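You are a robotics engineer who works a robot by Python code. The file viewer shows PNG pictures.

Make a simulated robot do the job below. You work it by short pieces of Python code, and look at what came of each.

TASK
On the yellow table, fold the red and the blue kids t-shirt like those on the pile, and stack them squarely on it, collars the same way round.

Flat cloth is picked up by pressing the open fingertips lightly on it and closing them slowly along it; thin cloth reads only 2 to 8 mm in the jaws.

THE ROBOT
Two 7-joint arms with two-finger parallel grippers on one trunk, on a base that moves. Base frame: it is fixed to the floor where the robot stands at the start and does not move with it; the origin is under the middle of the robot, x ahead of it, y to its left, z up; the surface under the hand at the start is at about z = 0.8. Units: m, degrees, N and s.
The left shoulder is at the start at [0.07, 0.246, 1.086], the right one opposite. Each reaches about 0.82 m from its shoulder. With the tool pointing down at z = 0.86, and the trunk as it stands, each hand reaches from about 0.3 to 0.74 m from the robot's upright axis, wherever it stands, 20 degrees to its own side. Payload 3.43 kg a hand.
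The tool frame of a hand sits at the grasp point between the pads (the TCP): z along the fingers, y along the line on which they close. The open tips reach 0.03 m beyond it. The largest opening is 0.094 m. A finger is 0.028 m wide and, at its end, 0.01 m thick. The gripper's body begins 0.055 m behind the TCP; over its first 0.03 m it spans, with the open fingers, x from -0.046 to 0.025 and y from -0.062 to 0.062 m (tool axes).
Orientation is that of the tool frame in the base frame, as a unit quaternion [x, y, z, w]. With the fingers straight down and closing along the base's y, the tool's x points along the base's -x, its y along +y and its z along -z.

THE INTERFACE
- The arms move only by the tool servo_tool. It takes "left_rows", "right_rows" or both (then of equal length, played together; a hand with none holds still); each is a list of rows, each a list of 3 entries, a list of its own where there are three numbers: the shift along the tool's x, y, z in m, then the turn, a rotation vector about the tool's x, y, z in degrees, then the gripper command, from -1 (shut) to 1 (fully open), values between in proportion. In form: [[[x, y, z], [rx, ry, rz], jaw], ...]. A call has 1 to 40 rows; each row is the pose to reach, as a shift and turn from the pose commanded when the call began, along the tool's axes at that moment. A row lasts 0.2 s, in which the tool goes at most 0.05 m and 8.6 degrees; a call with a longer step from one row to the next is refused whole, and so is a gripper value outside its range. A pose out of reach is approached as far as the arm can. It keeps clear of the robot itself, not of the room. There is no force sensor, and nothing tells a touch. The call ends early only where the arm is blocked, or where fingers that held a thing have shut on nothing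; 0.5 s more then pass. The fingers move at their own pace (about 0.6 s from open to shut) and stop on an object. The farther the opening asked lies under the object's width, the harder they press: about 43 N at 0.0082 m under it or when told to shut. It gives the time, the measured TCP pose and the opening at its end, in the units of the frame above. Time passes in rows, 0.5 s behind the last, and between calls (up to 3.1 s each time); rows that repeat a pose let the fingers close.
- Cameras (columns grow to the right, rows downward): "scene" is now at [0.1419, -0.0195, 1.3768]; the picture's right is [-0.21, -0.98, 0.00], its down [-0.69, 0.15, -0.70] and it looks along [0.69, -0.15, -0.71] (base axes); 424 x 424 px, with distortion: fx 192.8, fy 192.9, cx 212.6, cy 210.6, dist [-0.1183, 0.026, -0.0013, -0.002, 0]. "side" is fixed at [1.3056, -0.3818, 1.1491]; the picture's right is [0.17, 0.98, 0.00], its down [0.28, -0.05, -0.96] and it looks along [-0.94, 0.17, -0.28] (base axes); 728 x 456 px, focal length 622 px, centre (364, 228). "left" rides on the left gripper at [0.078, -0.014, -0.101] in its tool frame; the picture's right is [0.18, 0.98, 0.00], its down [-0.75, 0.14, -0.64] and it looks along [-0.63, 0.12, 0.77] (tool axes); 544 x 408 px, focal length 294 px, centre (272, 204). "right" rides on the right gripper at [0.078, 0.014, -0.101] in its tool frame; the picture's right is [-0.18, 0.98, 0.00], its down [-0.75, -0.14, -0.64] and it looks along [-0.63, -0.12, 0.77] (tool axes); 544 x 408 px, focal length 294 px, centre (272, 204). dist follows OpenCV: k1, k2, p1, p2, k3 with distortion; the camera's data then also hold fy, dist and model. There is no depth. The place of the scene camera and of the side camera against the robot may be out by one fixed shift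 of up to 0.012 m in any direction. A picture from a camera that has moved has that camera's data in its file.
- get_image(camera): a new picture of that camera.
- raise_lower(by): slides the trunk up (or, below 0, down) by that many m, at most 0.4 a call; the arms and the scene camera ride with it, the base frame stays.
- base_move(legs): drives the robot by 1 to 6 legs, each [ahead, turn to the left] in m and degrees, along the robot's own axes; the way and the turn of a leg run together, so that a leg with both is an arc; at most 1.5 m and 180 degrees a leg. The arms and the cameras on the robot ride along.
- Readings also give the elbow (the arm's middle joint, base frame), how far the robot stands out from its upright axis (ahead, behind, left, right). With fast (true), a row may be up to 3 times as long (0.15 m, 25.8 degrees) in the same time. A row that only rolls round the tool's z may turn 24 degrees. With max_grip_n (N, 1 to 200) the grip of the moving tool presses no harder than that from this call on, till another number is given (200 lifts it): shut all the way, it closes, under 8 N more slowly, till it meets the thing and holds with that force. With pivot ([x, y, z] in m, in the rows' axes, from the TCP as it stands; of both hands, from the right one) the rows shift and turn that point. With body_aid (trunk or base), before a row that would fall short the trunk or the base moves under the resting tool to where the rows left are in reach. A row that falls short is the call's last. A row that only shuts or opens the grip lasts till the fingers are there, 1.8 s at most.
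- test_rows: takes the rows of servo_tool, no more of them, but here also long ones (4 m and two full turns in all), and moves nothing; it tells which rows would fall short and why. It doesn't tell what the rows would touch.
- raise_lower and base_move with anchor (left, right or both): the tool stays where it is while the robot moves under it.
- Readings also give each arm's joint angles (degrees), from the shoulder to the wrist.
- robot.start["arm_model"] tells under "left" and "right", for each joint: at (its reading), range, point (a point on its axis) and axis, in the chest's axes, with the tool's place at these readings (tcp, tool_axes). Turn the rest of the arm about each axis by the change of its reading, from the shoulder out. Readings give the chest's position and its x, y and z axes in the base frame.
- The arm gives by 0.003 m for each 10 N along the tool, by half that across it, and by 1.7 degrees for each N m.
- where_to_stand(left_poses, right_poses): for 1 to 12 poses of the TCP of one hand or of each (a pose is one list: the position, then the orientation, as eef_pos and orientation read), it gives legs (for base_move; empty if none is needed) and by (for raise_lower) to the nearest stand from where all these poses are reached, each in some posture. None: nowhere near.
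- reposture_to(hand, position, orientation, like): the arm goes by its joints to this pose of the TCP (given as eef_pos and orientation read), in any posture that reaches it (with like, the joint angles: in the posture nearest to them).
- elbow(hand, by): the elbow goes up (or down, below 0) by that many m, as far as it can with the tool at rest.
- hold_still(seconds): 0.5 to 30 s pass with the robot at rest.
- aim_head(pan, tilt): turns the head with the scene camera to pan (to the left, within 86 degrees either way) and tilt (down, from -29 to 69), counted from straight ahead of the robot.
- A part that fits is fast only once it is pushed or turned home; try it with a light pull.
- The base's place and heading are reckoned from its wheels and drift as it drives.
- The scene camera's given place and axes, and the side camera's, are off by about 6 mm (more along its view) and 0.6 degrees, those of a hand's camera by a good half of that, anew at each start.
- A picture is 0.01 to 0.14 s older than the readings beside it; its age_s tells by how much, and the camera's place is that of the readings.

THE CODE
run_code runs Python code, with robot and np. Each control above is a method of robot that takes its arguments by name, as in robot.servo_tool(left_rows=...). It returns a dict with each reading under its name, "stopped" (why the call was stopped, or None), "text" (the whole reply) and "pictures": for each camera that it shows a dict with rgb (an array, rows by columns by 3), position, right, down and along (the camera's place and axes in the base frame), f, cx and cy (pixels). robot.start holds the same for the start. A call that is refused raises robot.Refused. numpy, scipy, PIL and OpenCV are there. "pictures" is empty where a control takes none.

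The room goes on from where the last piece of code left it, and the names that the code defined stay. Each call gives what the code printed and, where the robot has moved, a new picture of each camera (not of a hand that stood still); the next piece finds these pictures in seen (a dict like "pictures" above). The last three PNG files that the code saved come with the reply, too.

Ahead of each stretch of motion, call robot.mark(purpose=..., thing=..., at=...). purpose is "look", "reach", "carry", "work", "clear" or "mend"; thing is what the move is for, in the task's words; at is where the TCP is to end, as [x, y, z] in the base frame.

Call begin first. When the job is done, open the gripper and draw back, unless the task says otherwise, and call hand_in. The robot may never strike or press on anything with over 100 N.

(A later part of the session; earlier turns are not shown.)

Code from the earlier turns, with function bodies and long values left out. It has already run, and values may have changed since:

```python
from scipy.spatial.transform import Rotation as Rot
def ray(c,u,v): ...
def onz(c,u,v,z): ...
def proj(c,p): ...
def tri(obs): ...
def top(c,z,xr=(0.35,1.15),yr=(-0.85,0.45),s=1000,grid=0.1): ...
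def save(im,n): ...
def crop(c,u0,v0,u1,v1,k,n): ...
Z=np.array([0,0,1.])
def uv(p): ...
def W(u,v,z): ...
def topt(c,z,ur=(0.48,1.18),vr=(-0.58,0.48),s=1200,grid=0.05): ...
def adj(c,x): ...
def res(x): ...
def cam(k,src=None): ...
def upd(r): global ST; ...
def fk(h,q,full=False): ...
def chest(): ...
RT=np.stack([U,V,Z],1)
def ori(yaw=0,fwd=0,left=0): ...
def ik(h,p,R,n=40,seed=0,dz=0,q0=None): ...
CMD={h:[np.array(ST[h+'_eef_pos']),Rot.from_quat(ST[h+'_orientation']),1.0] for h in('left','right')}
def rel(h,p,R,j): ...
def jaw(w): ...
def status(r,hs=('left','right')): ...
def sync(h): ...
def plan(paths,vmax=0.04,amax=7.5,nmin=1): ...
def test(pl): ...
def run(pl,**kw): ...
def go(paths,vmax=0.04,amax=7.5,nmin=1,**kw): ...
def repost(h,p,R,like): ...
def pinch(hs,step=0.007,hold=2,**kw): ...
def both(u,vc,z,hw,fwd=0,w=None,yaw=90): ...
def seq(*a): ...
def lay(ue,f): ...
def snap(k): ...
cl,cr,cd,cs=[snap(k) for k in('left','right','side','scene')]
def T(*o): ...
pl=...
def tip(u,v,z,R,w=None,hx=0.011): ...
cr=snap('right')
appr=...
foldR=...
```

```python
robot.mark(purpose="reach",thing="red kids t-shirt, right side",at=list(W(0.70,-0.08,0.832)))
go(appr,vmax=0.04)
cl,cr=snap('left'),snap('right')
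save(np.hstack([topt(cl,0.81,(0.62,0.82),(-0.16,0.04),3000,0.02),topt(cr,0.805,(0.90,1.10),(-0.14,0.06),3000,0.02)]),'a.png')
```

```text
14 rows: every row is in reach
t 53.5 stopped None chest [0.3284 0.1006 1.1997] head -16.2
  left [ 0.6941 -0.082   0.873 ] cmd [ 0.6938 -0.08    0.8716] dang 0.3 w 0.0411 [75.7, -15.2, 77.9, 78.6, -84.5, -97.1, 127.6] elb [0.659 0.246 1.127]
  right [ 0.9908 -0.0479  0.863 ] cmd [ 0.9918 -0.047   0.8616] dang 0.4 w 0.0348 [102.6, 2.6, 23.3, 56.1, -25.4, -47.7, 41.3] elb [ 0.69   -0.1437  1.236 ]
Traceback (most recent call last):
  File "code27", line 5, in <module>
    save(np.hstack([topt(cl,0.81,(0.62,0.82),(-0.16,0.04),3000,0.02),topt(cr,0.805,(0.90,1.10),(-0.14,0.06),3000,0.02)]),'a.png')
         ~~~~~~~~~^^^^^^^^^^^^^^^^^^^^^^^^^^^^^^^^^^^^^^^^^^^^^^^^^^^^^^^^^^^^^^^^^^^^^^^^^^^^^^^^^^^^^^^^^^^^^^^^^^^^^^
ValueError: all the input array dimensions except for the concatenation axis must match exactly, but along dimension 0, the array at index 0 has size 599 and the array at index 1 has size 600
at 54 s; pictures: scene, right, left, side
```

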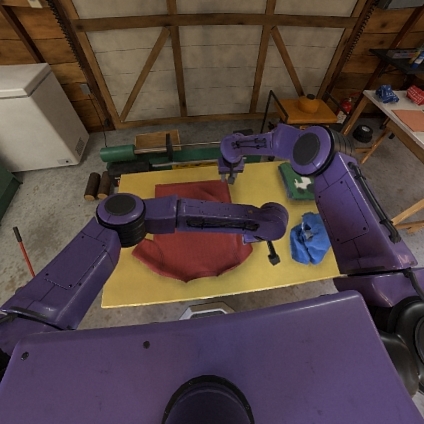

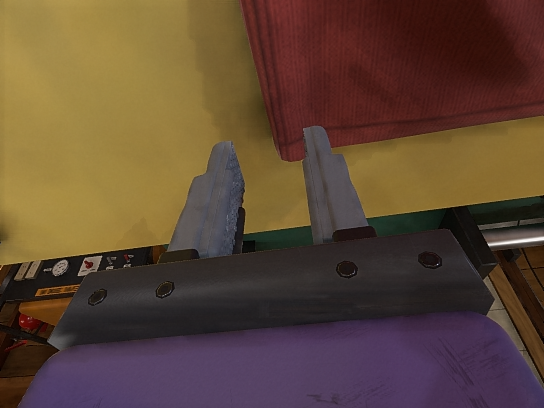

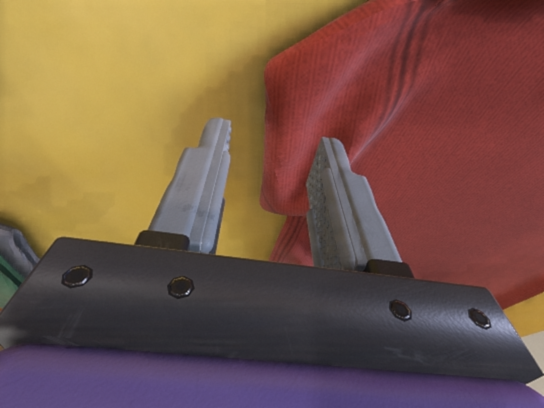

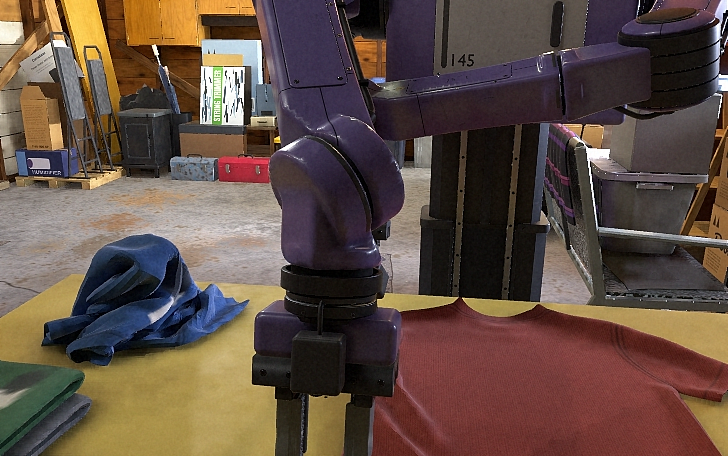

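```python
def hs(*ims):
    H=max(i.shape[0] for i in ims); return np.hstack([np.pad(i,((0,H-i.shape[0]),(0,4),(0,0))) for i in ims])
save(hs(topt(cl,0.812,(0.62,0.82),(-0.16,0.04),3000,0.02),topt(cr,0.805,(0.90,1.10),(-0.14,0.06),3000,0.02)),'a.png')
```

```text
at 54 s; pictures: a.png
```

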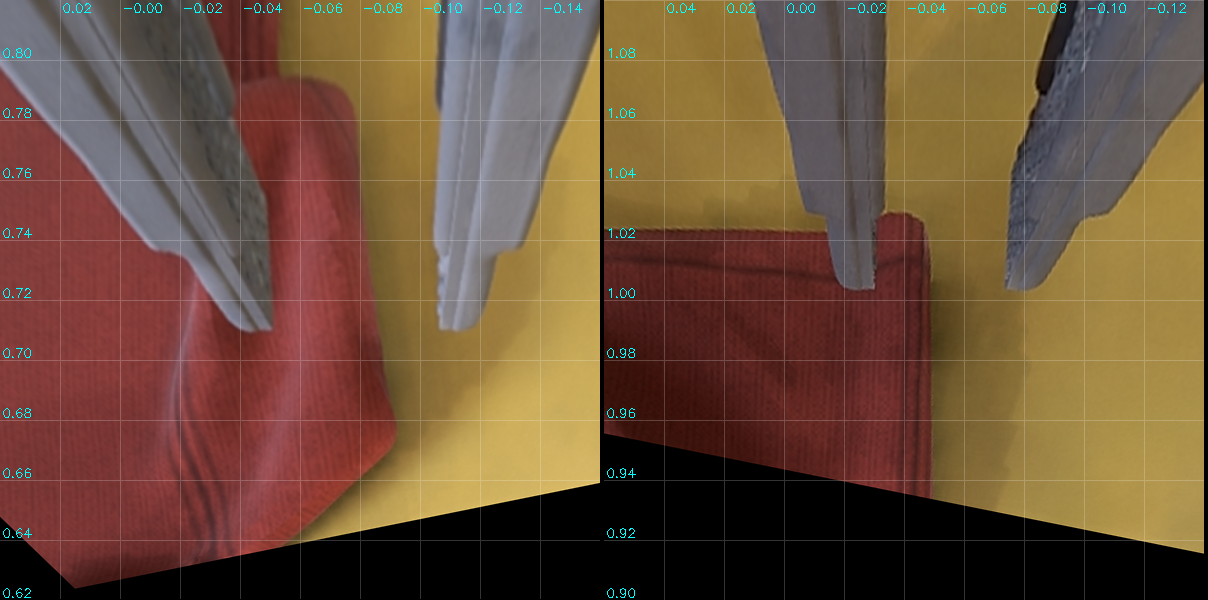

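```python
def pinch(shift,step=0.006,hold=2,**kw):
    "close slowly; shift[h] is a drift (du,dv,dz) of the hand while closing"
    w0={h:(CMD[h][2]+1)/2*0.094 for h in shift}; n=int(np.ceil(max(w0.values())/step)); pl={}
    for h in shift:
        d=W(*shift[h]); pl[h]=[]
        for f in np.linspace(0,1,n+1)[1:]:
            w=w0[h]*(1-f); pl[h].append((CMD[h][0]+d*f,CMD[h][1],jaw(w) if w>0.009 else -1.0))
        pl[h]+=[pl[h][-1]]*(hold-1)
    return run(pl,**kw)
go({'left':[tip(0.70,-0.08,0.812,ori(0,12)),tip(0.70,-0.08,0.802,ori(0,12))],'right':[tip(0.998,-0.043,0.81,ori(0,12)),tip(0.998,-0.043,0.8005,ori(0,12))]},vmax=[0.02,0.006])
robot.mark(purpose="work",thing="red kids t-shirt, right side",at=list(W(0.70,0.098,0.85)))
pinch({'left':(0,0.006,0),'right':(0,0.008,0)})
```

```text
4 rows: every row is in reach
t 54.8 stopped None chest [0.3275 0.1001 1.2008] head -16.2
  left [ 0.6938 -0.0823  0.8355] cmd [ 0.6938 -0.08    0.8336] dang 0.2 w 0.0411 [71.8, -16.2, 74.7, 74.6, -89.3, -92.4, 124.9] elb [0.651  0.2415 1.109 ]
  right [ 0.9905 -0.0441  0.8352] cmd [ 0.9918 -0.043   0.8321] dang 0.3 w 0.0348 [97.5, 1.1, 23.0, 51.4, -25.3, -46.7, 40.4] elb [ 0.6908 -0.1361  1.212 ]
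t 56.5 stopped None chest [0.3276 0.1    1.2007] head -16.2
  left [ 0.6934 -0.0766  0.8356] cmd [ 0.6938 -0.074   0.8336] dang 0.2 w 0.0037 [72.3, -15.1, 74.4, 76.3, -89.2, -92.3, 125.4] elb [0.6537 0.2464 1.11  ]
  right [ 0.9909 -0.0372  0.8353] cmd [ 0.9918 -0.035   0.8321] dang 0.4 w 0.0022 [97.2, 0.2, 23.1, 50.4, -24.9, -47.3, 40.9] elb [ 0.6916 -0.1317  1.21  ]
at 57 s; pictures: scene, right, left, side
```

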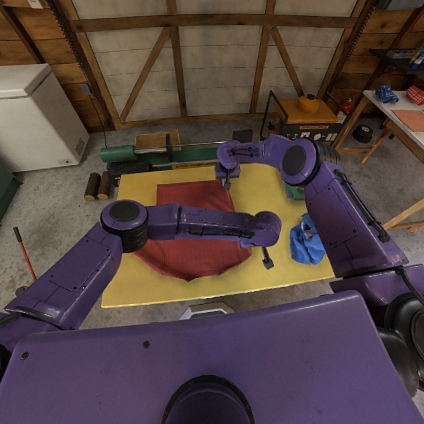

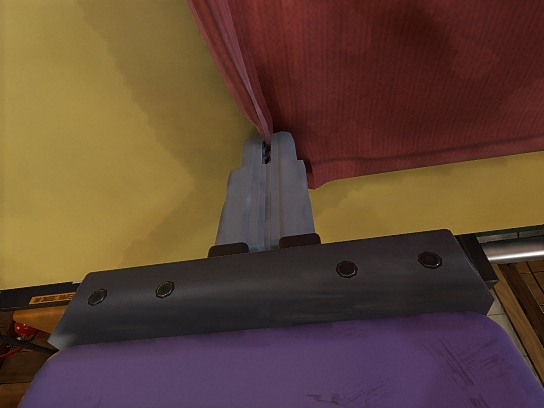

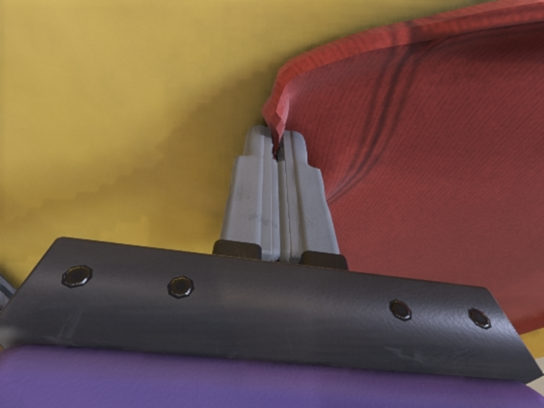

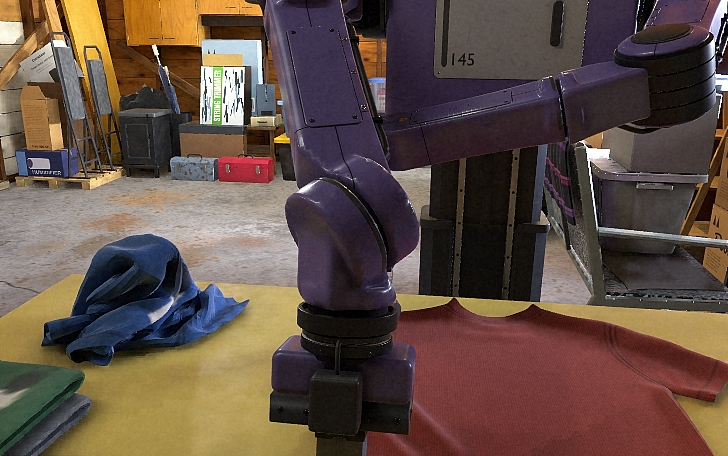

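```python
foldR={'left':[tip(0.70,-0.062,0.825,ori(0,12)),tip(0.70,-0.03,0.86,ori(0,12)),tip(0.70,0.015,0.878,ori(0,12,-8)),tip(0.70,0.062,0.855,ori(0,12,-18)),tip(0.70,0.09,0.82,ori(0,12,-22))],
       'right':[tip(0.998,-0.030,0.817,ori(0,13)),tip(0.998,-0.008,0.84,ori(0,15)),tip(0.998,0.02,0.852,ori(0,19,-6)),tip(0.998,0.05,0.838,ori(0,22,-12)),tip(0.998,0.066,0.816,ori(0,24,-15))]}
go(foldR,vmax=0.02)
save(topt(snap('scene'),0.807),'a.png')
```

```text
12 rows: every row is in reach
t 59.7 stopped None chest [0.3281 0.1003 1.1968] head -16.2
  left [0.6939 0.1    0.8513] cmd [0.6942 0.1012 0.8495] dang 0.3 w 0.0037 [67.7, 36.2, 79.3, 121.2, -112.0, -67.7, 109.6] elb [0.6238 0.4975 1.097 ]
  right [0.9853 0.0731 0.8482] cmd [0.9862 0.0738 0.8469] dang 0.4 w 0.0022 [94.5, -21.4, 16.0, 41.5, -38.1, -56.8, 74.9] elb [ 0.6679 -0.0292  1.189 ]
at 60 s; pictures: scene, right, left, side, a.png
```

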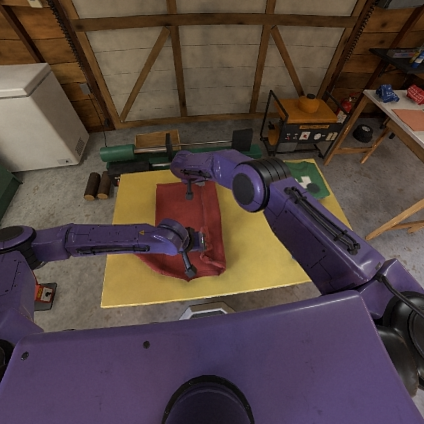

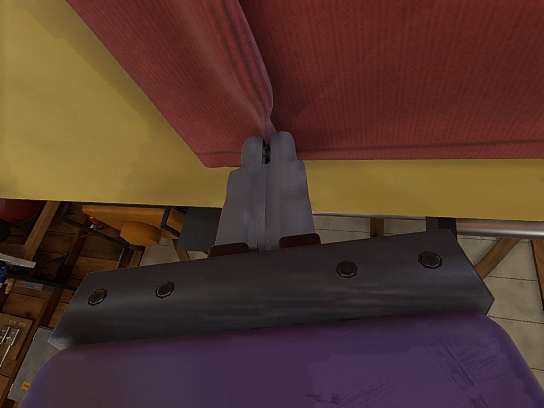

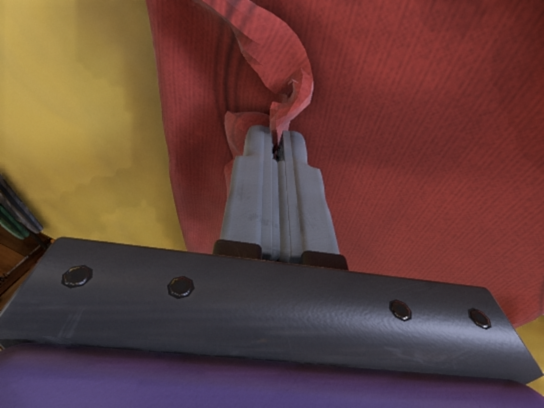

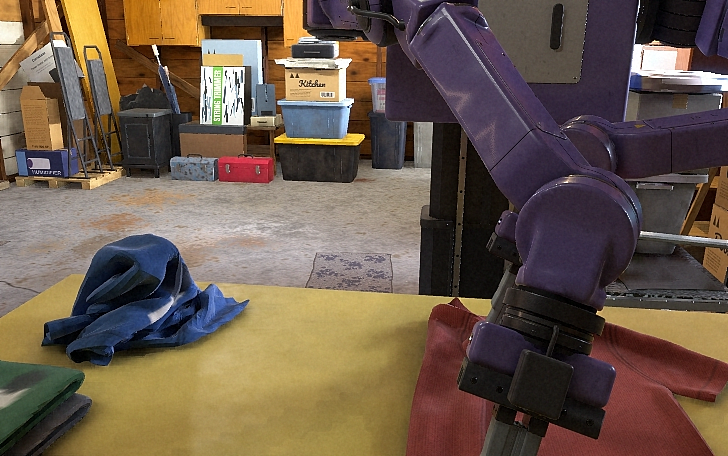

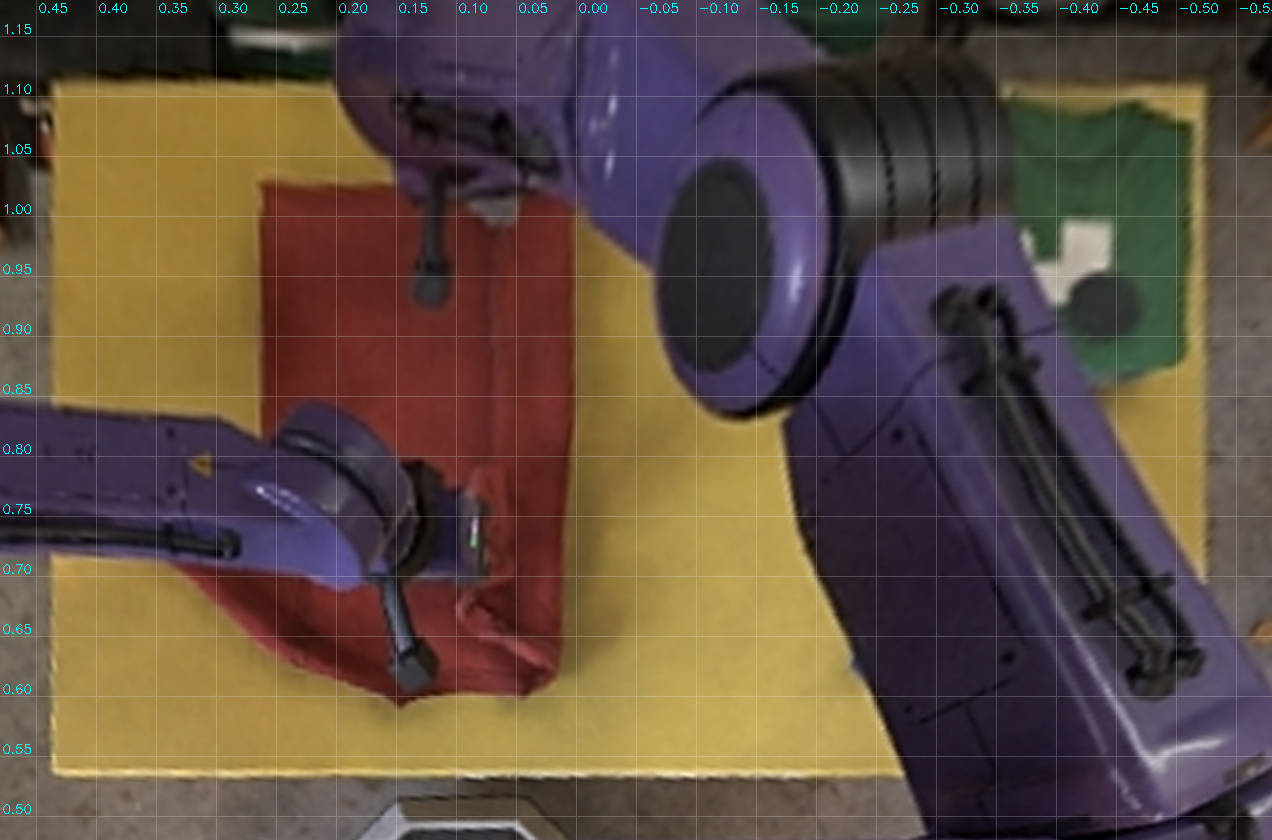

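```python
cl,cr,cd=snap('left'),snap('right'),snap('side')
print('hem apex',uv(onz(cr,205,165,0.808)),uv(onz(cr,85,25,0.808)))
print('sleeve apex',uv(onz(cl,147,10,0.81)),uv(onz(cl,170,180,0.81)),uv(onz(cl,186,250,0.81)))
save(topt(cd,0.808,(0.54,0.9),(-0.10,0.36),2400),'b.png')
```

```text
hem apex [1.0237 0.0065 0.808 ] [0.9237 0.0078 0.808 ]
sleeve apex [0.658  0.0122 0.81  ] [0.7792 0.002  0.81  ] [0.8902 0.0015 0.81  ]
at 60 s; pictures: b.png
```

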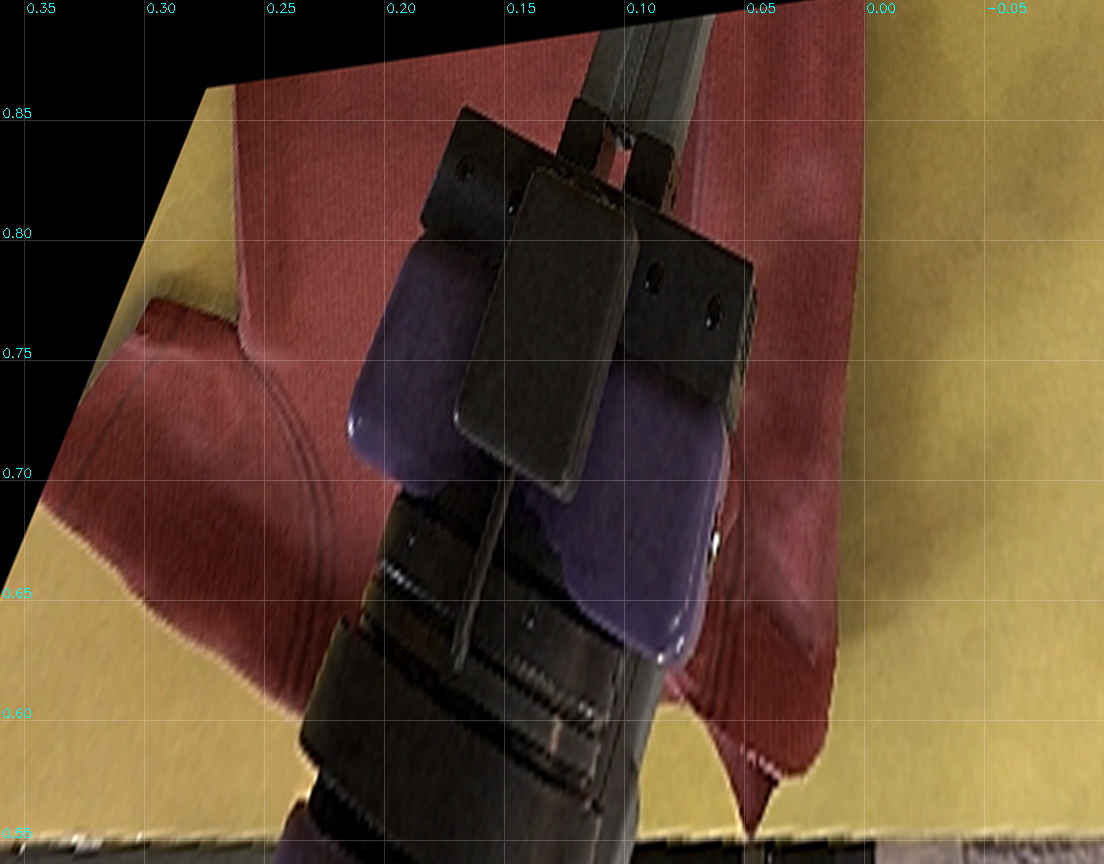

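```python
go({'left':[tip(0.70,0.102,0.816,ori(0,12,-24))],'right':[tip(0.998,0.085,0.812,ori(0,27,-15))]},vmax=0.01)
robot.mark(purpose="clear",thing="red kids t-shirt, right side",at=list(W(0.72,0.18,0.93)))
def release(paths,w,vmax=0.03,n0=2):
    pl=plan(paths,vmax=vmax)
    for h in pl:
        ww=w[h] if isinstance(w,dict) else w
        pl[h]=[(CMD[h][0],CMD[h][1],jaw(ww))]*n0+[(a,b,max(c,jaw(ww))) for a,b,c in pl[h]]
    if not test(pl): raise RuntimeError('not reachable')
    return run(pl)
release({'left':[tip(0.70,0.122,0.845,ori(0,12,-24)),tip(0.80,0.24,0.91,ori(0,15,-5),0.036)],'right':[tip(0.99,0.098,0.84,ori(0,30,-12)),tip(0.88,0.02,0.92,ori(0,20,0),0.036)]},0.022)
save(topt(snap('scene'),0.807),'a.png')
```

```text
2 rows: every row is in reach
t 60.8 stopped None chest [0.3284 0.1001 1.2001] head -16.2
  left [0.6941 0.1118 0.8461] cmd [0.6943 0.1142 0.8451] dang 0.1 w 0.0037 [66.4, 39.6, 78.7, 121.9, -114.7, -63.1, 106.0] elb [0.6132 0.5121 1.098 ]
  right [0.984  0.0918 0.8436] cmd [0.9848 0.0928 0.8428] dang 0.2 w 0.0022 [91.7, -22.8, 17.9, 39.2, -44.8, -56.9, 80.3] elb [ 0.6637 -0.0221  1.18  ]
9 rows: every row is in reach
t 63.5 stopped None chest [0.3286 0.0998 1.2004] head -16.2
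  left [0.7922 0.2409 0.9428] cmd [0.7923 0.2426 0.9417] dang 0.4 w 0.0355 [85.6, 50.9, 81.8, 119.6, -86.1, -84.8, 96.0] elb [0.598  0.5555 1.181 ]
  right [0.8688 0.0203 0.9532] cmd [0.8697 0.02   0.952 ] dang 0.3 w 0.0363 [128.5, 7.4, 32.7, 101.8, -64.4, -40.4, 87.5] elb [ 0.6429 -0.1642  1.361 ]
at 63 s; pictures: scene, right, left, side, a.png
```

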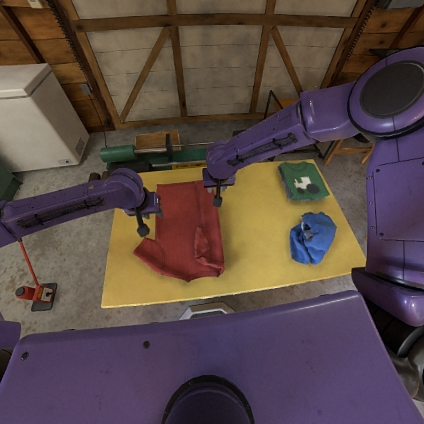

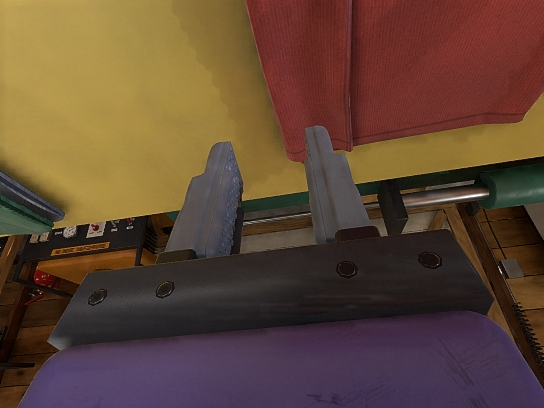

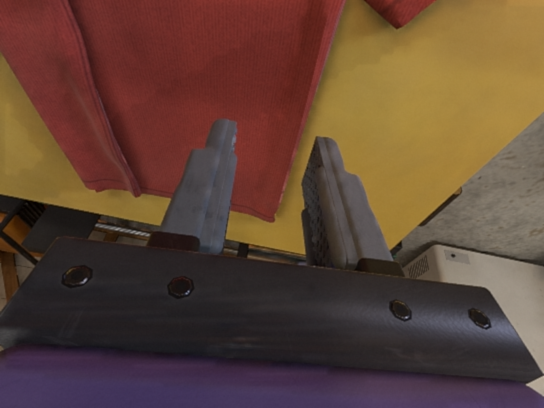

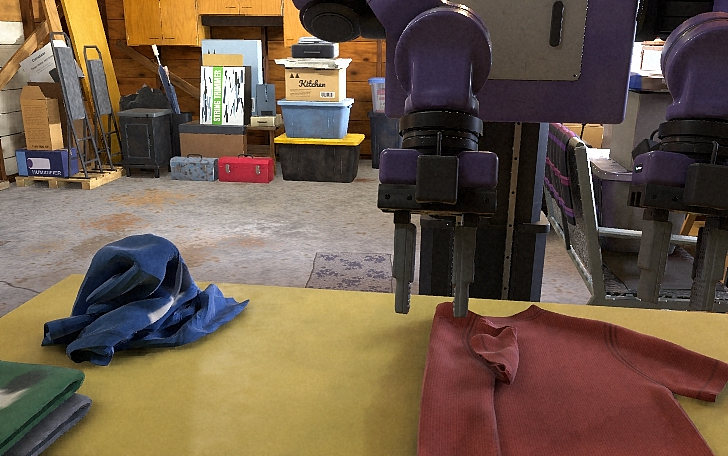

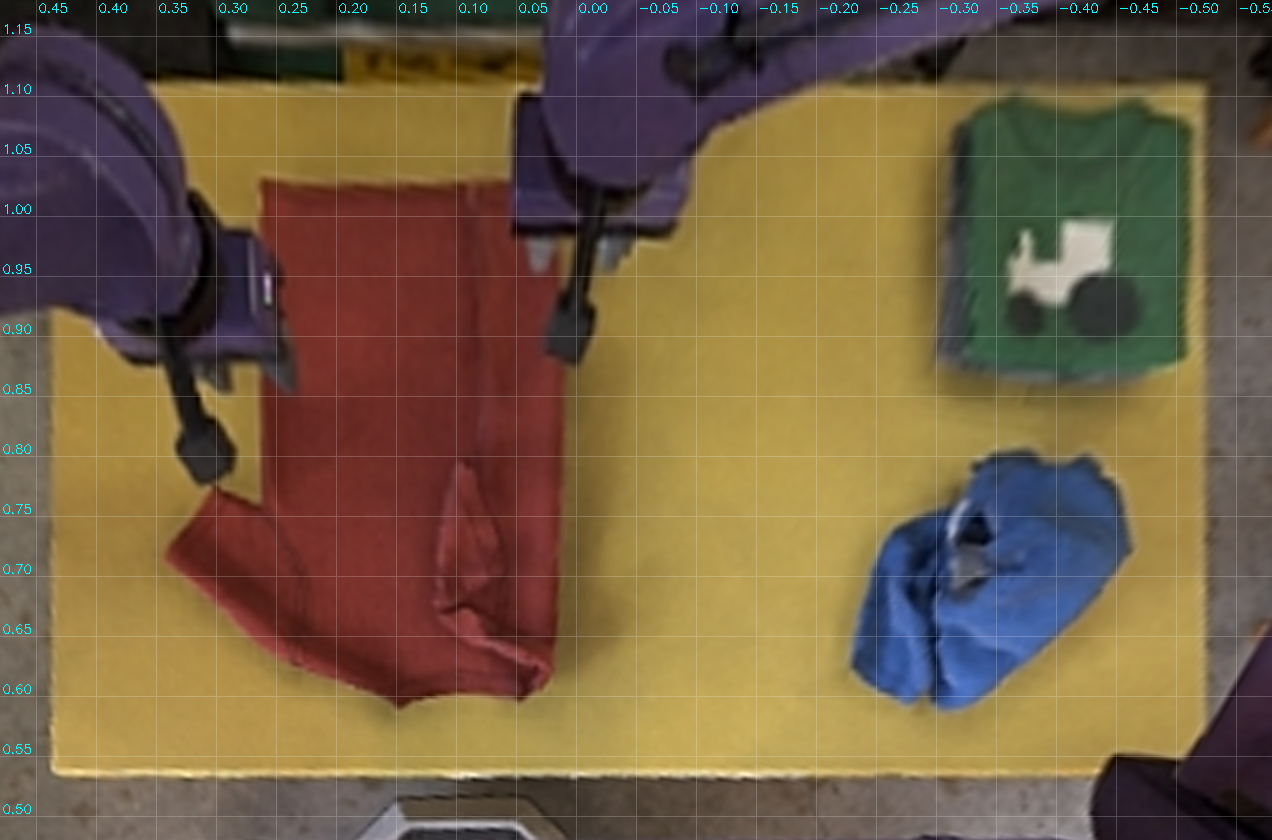

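```python
cl,cr,cd,cs=[snap(k) for k in('left','right','side','scene')]
crop(cd,410,290,728,456,4,'a.png'); crop(cs,125,215,235,290,10,'b.png')
save(hs(topt(cl,0.806,(0.74,1.08),(-0.02,0.36),1700),topt(cr,0.806,(0.74,1.08),(-0.02,0.36),1700)),'c.png')
```

```text
at 63 s; pictures: a.png, b.png, c.png
```

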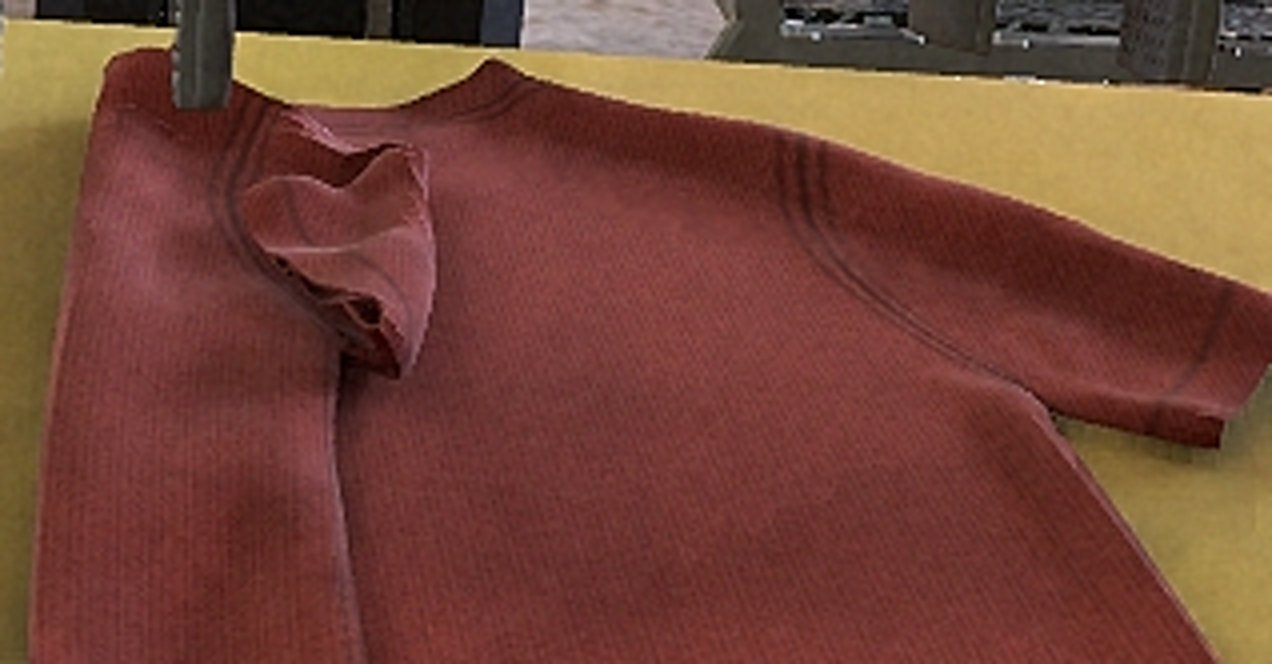

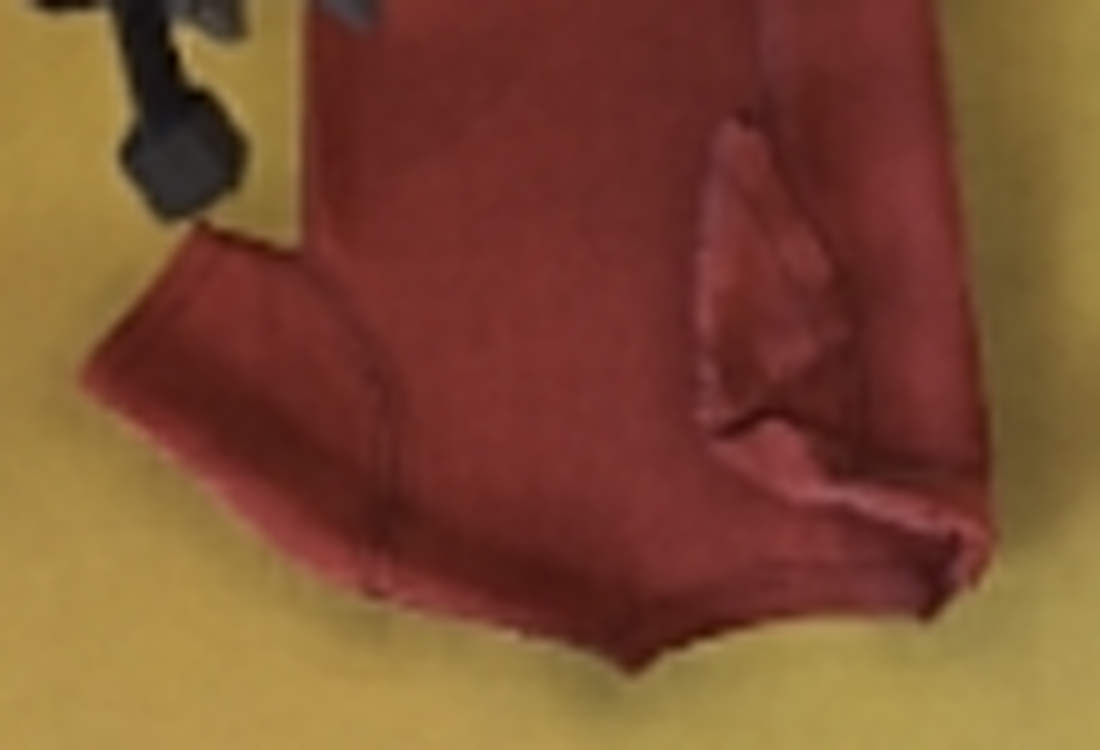

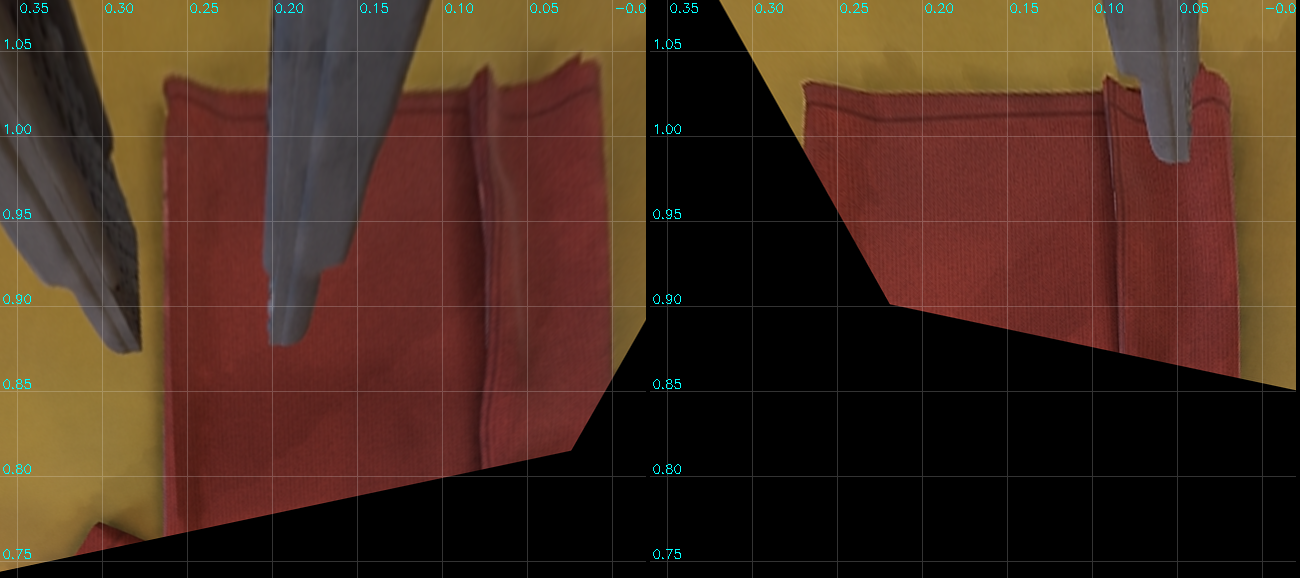

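```python
appr={'right':[tip(0.74,0.04,0.865,ori(0,10),0.012),tip(0.715,0.044,0.819,ori(0,10),0.012),tip(0.712,0.10,0.817,ori(0,10)),tip(0.708,0.165,0.815,ori(0,10)),tip(0.715,0.24,0.85,ori(0,12),0.03),tip(0.725,0.328,0.835,ori(0,14),0.038)],
      'left':[tip(0.88,0.27,0.91,ori(0,15),0.036),tip(0.92,0.27,0.90,ori(0,15)),tip(0.95,0.268,0.885,ori(0,14)),tip(0.975,0.265,0.87,ori(0,13)),tip(0.99,0.263,0.85,ori(0,12)),tip(1.0,0.261,0.83,ori(0,12))]}
foldL={'right':[tip(0.725,0.328,0.801,ori(0,14)),tip(0.722,0.30,0.845,ori(0,14)),tip(0.72,0.245,0.905,ori(0,14)),tip(0.718,0.18,0.93,ori(0,12,8)),tip(0.718,0.10,0.885,ori(0,12,18)),tip(0.718,0.042,0.826,ori(0,12,24))],
       'left':[tip(1.0,0.261,0.801,ori(0,12)),tip(1.0,0.243,0.818,ori(0,13)),tip(1.0,0.215,0.845,ori(0,15)),tip(1.0,0.18,0.858,ori(0,19,6)),tip(1.0,0.142,0.84,ori(0,23,12)),tip(1.0,0.118,0.813,ori(0,26,15))]}
test(plan({h:appr[h]+foldL[h] for h in appr}))
```

```text
23 rows: right hand would fall short: row 12, 13, 14 (row 12: the arm would meet the robot's body; short by 0.009 m and 0.0 degrees; another posture of the arm reaches the last pose; with body_aid the robot looks for a place from which the rows are in reach)
at 63 s; pictures: scene, side
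```

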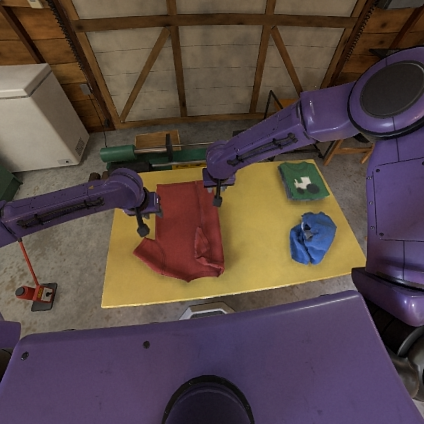

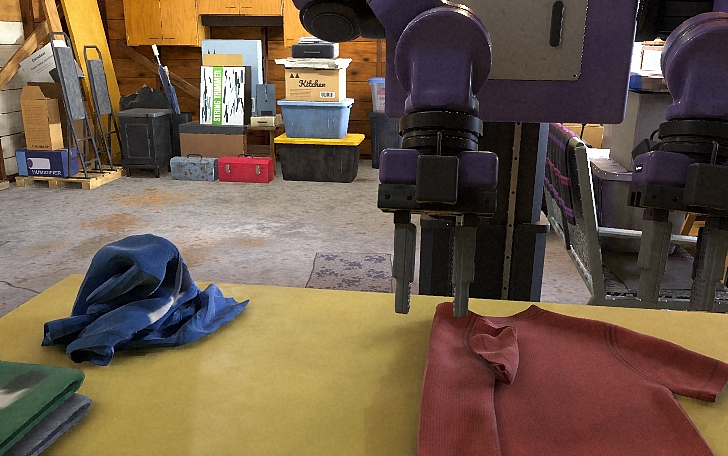

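```python
appr['right'][4]=tip(0.72,0.24,0.85,ori(0,4),0.03); appr['right'][5]=tip(0.725,0.328,0.835,ori(0,2),0.038)
foldL['right'][:3]=[tip(0.725,0.328,0.801,ori(0,2)),tip(0.722,0.30,0.845,ori(0,4)),tip(0.72,0.245,0.905,ori(0,8))]
if test(plan({h:appr[h]+foldL[h] for h in appr})):
    robot.mark(purpose="work",thing="red kids t-shirt, right sleeve",at=list(W(0.708,0.165,0.846)))
    pl=plan(appr,vmax=[0.04,0.025,0.02,0.02,0.035,0.035])
    run(pl)
    cl,cr=snap('left'),snap('right')
    save(hs(topt(cr,0.806,(0.64,0.84),(0.22,0.42),3000,0.02),topt(cl,0.806,(0.90,1.10),(0.16,0.36),3000,0.02)),'a.png')
```

```text
23 rows: right hand would fall short: row 12, 13 (row 12: the arm would meet the robot's body; short by 0.013 m and 0.0 degrees; another posture of the arm reaches the last pose; with body_aid the robot looks for a place from which the rows are in reach)
at 63 s; pictures: scene, side
```

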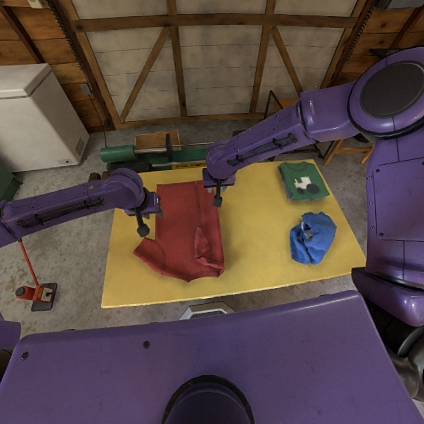

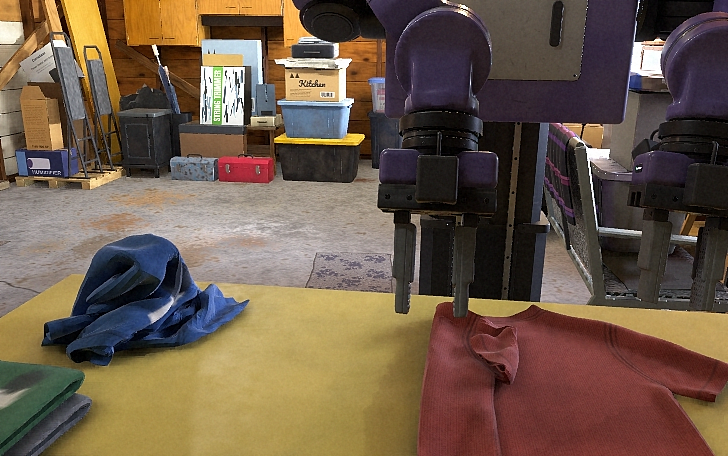

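```python
def oriy(yaw,t,left=0): # lean about the closing axis
    return ori(yaw,0,left)*Rot.from_rotvec([0,np.radians(-t),0])
print(uv(oriy(0,10).as_matrix()[:,2]))
for nm,R,p in [('l5',ori(0,8,5),(0.725,0.328)),('l10',ori(0,8,10),(0.725,0.328)),('y-35t-10',oriy(-35,-10),(0.735,0.322)),('y-35t0',oriy(-35,0),(0.735,0.322)),('y0 near',ori(0,8),(0.745,0.312)),('y0 20',ori(0,22),(0.735,0.32)),('y35',oriy(35,20),(0.725,0.328))]:
    a=dict(appr); a['right']=appr['right'][:5]+[tip(*p,0.835,R),tip(*p,0.801,R)]; a['left']=appr['left']+[foldL['left'][0]]
    print(nm,end=': ');test(plan(a))
```

```text
[ 0.1736 -0.     -0.9848]
l5: 14 rows: every row is in reach
l10: 14 rows: every row is in reach
y-35t-10: 16 rows: right hand would fall short: row 15, 16 (row 15: the arm would meet the robot's body; short by 0.003 m and 3.0 degrees; no clear posture reaches the last pose from here; it does with the base 0.2 m ahead and 0.0 to the left; with body_aid the robot looks for a place from which the rows are in reach)
y-35t0: 16 rows: right hand would fall short: row 14, 15, 16 (row 14: the arm would meet the robot's body; short by 0.009 m and 4.0 degrees; no clear posture reaches the last pose from here; it does with the base 0.1 m ahead and 0.0 to the left and the trunk moved by -0.3; with body_aid the robot looks for a place from which the rows are in reach)
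y0 near: 13 rows: right hand would fall short: row 13 (row 13: the arm would meet the robot's body; short by 0.021 m and 0.0 degrees; no clear posture reaches the last pose from here; it does with the base 0.1 m ahead and 0.0 to the left and the trunk moved by -0.15; with body_aid the robot looks for a place from which the rows are in reach)
y0 20: 14 rows: right hand would fall short: row 13, 14 (row 13: the arm would meet the robot's body; short by 0.007 m and 2.0 degrees; no clear posture reaches the last pose from here; it does with the base 0.1 m ahead and 0.0 to the left and the trunk moved by -0.15; it does with the tool turned by [13.0, -26.0, 8.0] degrees about the base axes; with body_aid the robot looks for a place from which the rows are in reach)
y35: 17 rows: every row is in reach
at 63 s; pictures: scene, side
```

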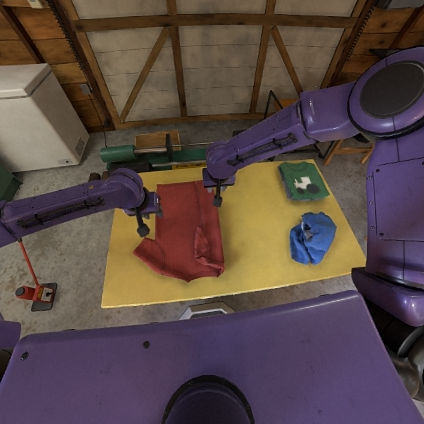

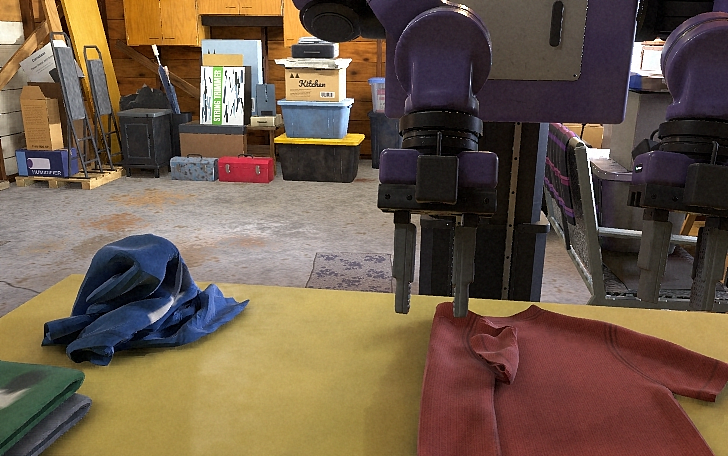

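```python
RS=ori(0,10,5)
appr['right'][4]=tip(0.72,0.24,0.85,ori(0,10,3),0.03); appr['right'][5]=tip(0.725,0.328,0.83,RS,0.038)
appr['left'][5]=tip(1.0,0.261,0.835,ori(0,10))
foldL['right'][:4]=[tip(0.725,0.328,0.803,RS),tip(0.72,0.295,0.845,ori(0,16,7)),tip(0.718,0.24,0.905,ori(0,20,10)),tip(0.718,0.18,0.93,ori(0,18,14))]
if test(plan({h:appr[h]+foldL[h] for h in appr})):
    robot.mark(purpose="work",thing="red kids t-shirt, right sleeve",at=list(W(0.708,0.165,0.846)))
    pl=plan(appr,vmax=[0.04,0.025,0.02,0.02,0.035,0.035])
    run(pl)
    cl,cr=snap('left'),snap('right')
    save(hs(topt(cr,0.806,(0.64,0.84),(0.22,0.42),3000,0.02),topt(cl,0.806,(0.90,1.10),(0.16,0.36),3000,0.02)),'a.png')
```

```text
23 rows: every row is in reach
t 67.7 stopped None chest [0.3282 0.0999 1.2001] head -16.2
  left [0.994  0.2597 0.8674] cmd [0.9948 0.261  0.8665] dang 0.2 w 0.0355 [77.2, 18.0, 86.4, 50.4, -77.5, -80.5, 57.6] elb [0.672  0.4107 1.135 ]
  right [0.7208 0.3253 0.8624] cmd [0.7198 0.3254 0.8613] dang 0.4 w 0.0385 [85.1, -23.5, 66.8, 64.6, -74.3, -76.0, 114.1] elb [ 0.6513 -0.0018  1.167 ]
at 68 s; pictures: scene, right, left, side, a.png
```

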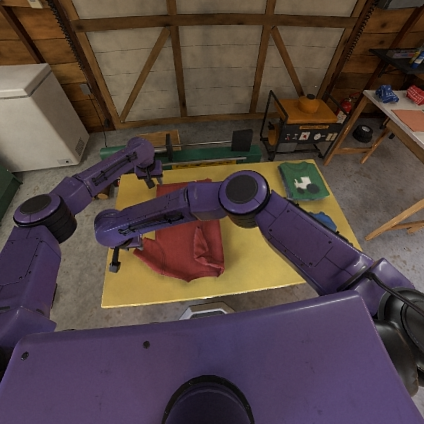

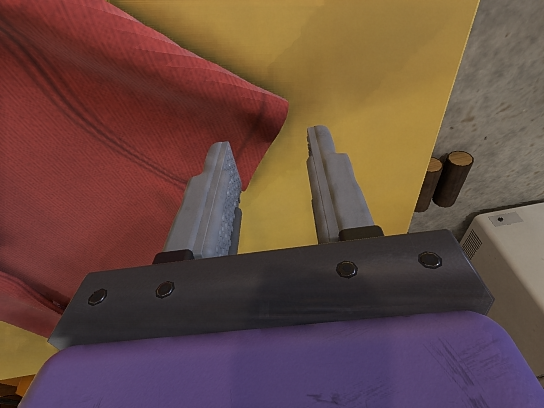

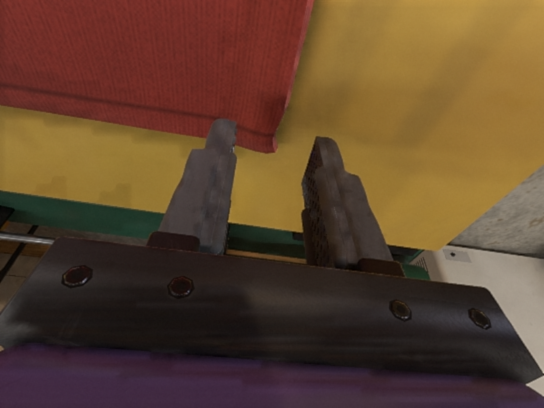

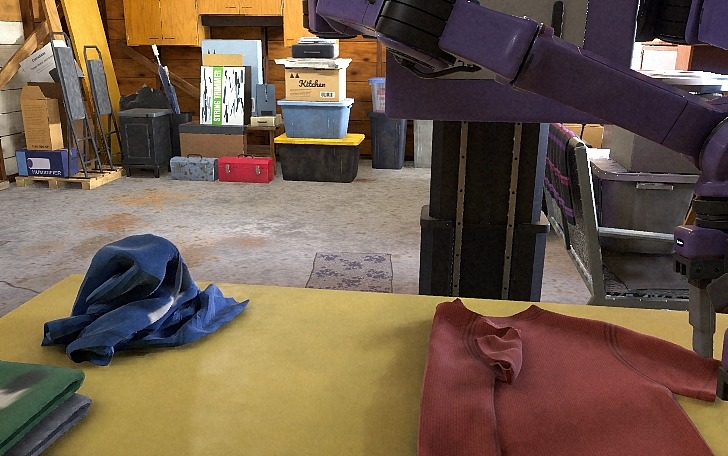

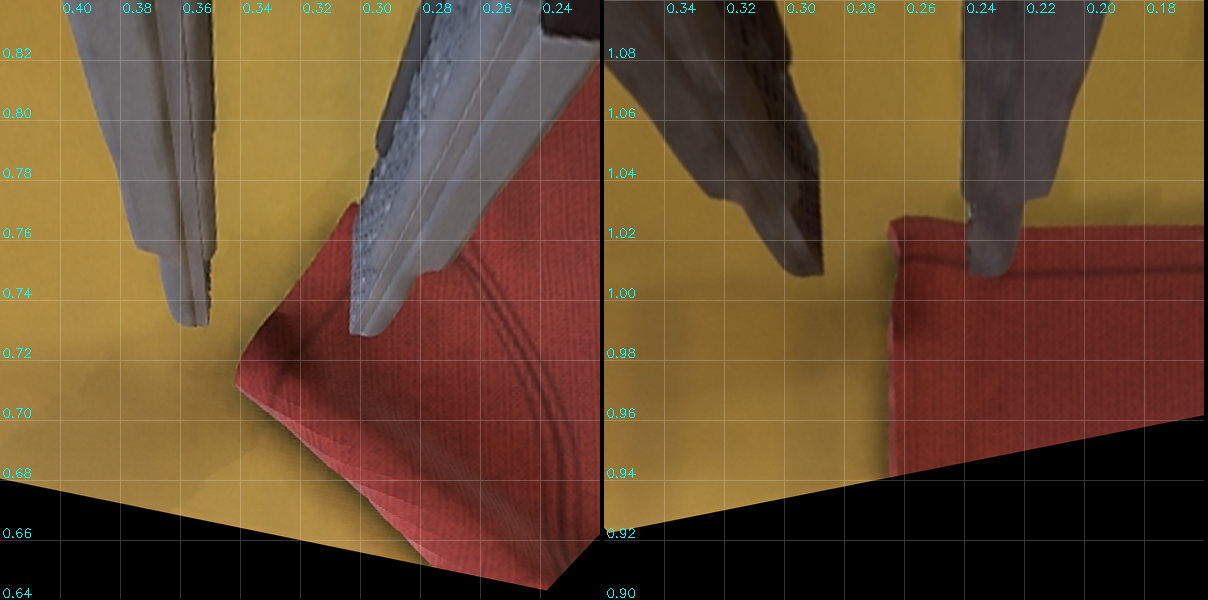

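```python
robot.mark(purpose="reach",thing="red kids t-shirt, left side",at=list(W(0.715,0.327,0.833)))
go({'right':[tip(0.719,0.330,0.812,RS),tip(0.719,0.330,0.8025,RS)],'left':[tip(1.0,0.259,0.81,ori(0,10)),tip(1.0,0.259,0.8005,ori(0,10))]},vmax=[0.02,0.006])
robot.mark(purpose="work",thing="red kids t-shirt, left side",at=list(W(0.718,0.04,0.855)))
pinch({'right':(0,-0.010,-0.002),'left':(0,-0.010,0)})
```

```text
3 rows: every row is in reach
t 69.3 stopped None chest [0.3276 0.1    1.2013] head -16.2
  left [0.9936 0.2582 0.8342] cmd [0.9948 0.259  0.832 ] dang 0.2 w 0.0355 [74.2, 14.8, 85.3, 44.7, -78.9, -76.0, 54.1] elb [0.6712 0.3959 1.121 ]
  right [0.7143 0.328  0.837 ] cmd [0.7138 0.3274 0.8338] dang 0.5 w 0.0385 [67.5, -21.1, 79.8, 61.7, -92.1, -88.0, 114.9] elb [ 0.6375 -0.0112  1.097 ]
t 71.1 stopped None chest [0.3274 0.1002 1.2012] head -16.2
  left [0.9935 0.2493 0.8343] cmd [0.9948 0.249  0.832 ] dang 0.3 w 0.003 [74.4, 13.6, 84.9, 43.9, -78.7, -75.9, 54.7] elb [0.6723 0.3889 1.121 ]
  right [0.7131 0.3193 0.8358] cmd [0.7138 0.3174 0.8318] dang 0.1 w 0.0037 [68.1, -18.7, 79.3, 65.3, -92.4, -87.3, 116.0] elb [ 0.6428 -0.0221  1.097 ]
at 71 s; pictures: scene, right, left, side
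```

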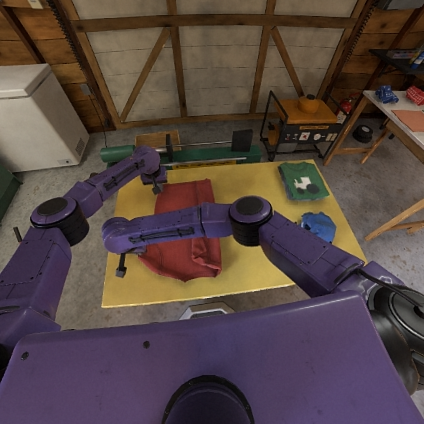

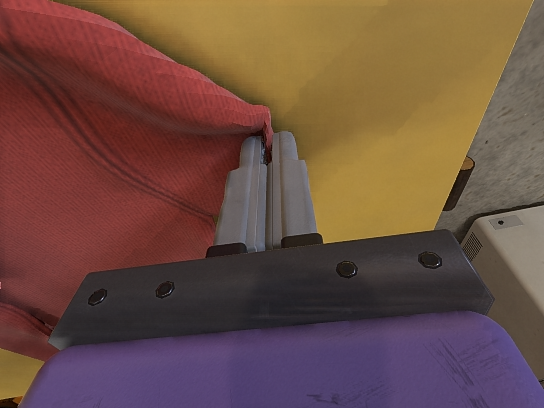

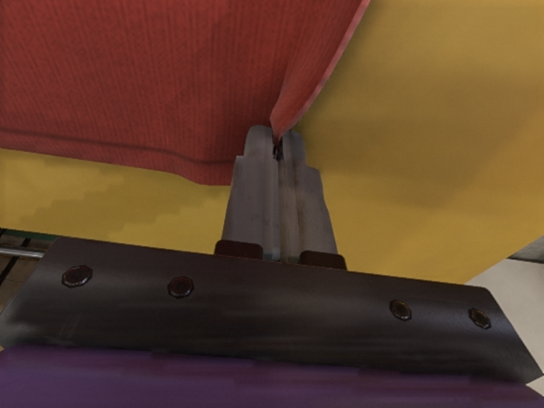

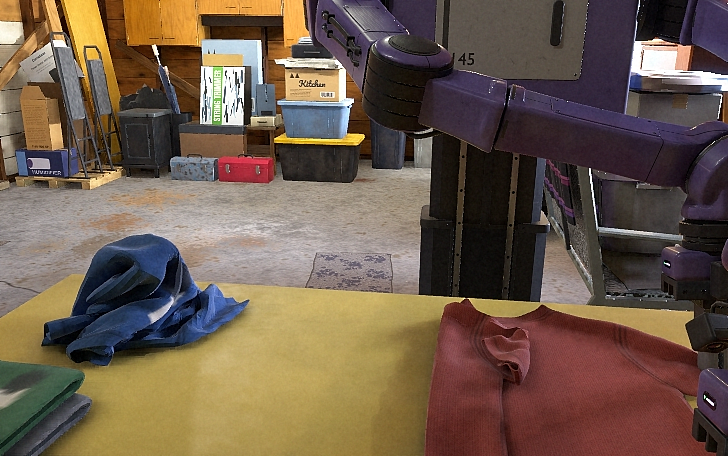

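```python
foldL={'right':[tip(0.718,0.297,0.845,ori(0,16,7)),tip(0.716,0.245,0.90,ori(0,20,10)),tip(0.716,0.18,0.925,ori(0,18,14)),tip(0.716,0.10,0.88,ori(0,12,20)),tip(0.716,0.045,0.832,ori(0,12,26))],
       'left':[tip(1.0,0.24,0.818,ori(0,12)),tip(1.0,0.215,0.843,ori(0,15)),tip(1.0,0.18,0.856,ori(0,19,6)),tip(1.0,0.138,0.84,ori(0,23,12)),tip(1.0,0.112,0.815,ori(0,26,15))]}
go(foldL,vmax=0.028)
cl,cr,cd,cs=[snap(k) for k in('left','right','side','scene')]
save(topt(cs,0.81),'a.png'); save(topt(cd,0.81,(0.54,0.9),(-0.10,0.36),2400),'b.png')
```

```text
14 rows: every row is in reach
t 74.5 stopped None chest [0.3284 0.1002 1.1999] head -16.2
  left [0.9865 0.1025 0.8471] cmd [0.9873 0.1042 0.8459] dang 0.4 w 0.003 [75.2, -13.7, 72.3, 30.1, -94.7, -78.3, 82.5] elb [0.6599 0.2535 1.121 ]
  right [0.7098 0.0316 0.8628] cmd [0.7104 0.0318 0.8607] dang 0.4 w 0.0037 [65.5, 54.0, 82.7, 126.7, -109.3, -58.6, 93.3] elb [ 0.5778 -0.3604  1.116 ]
at 75 s; pictures: scene, right, left, side, a.png, b.png
```

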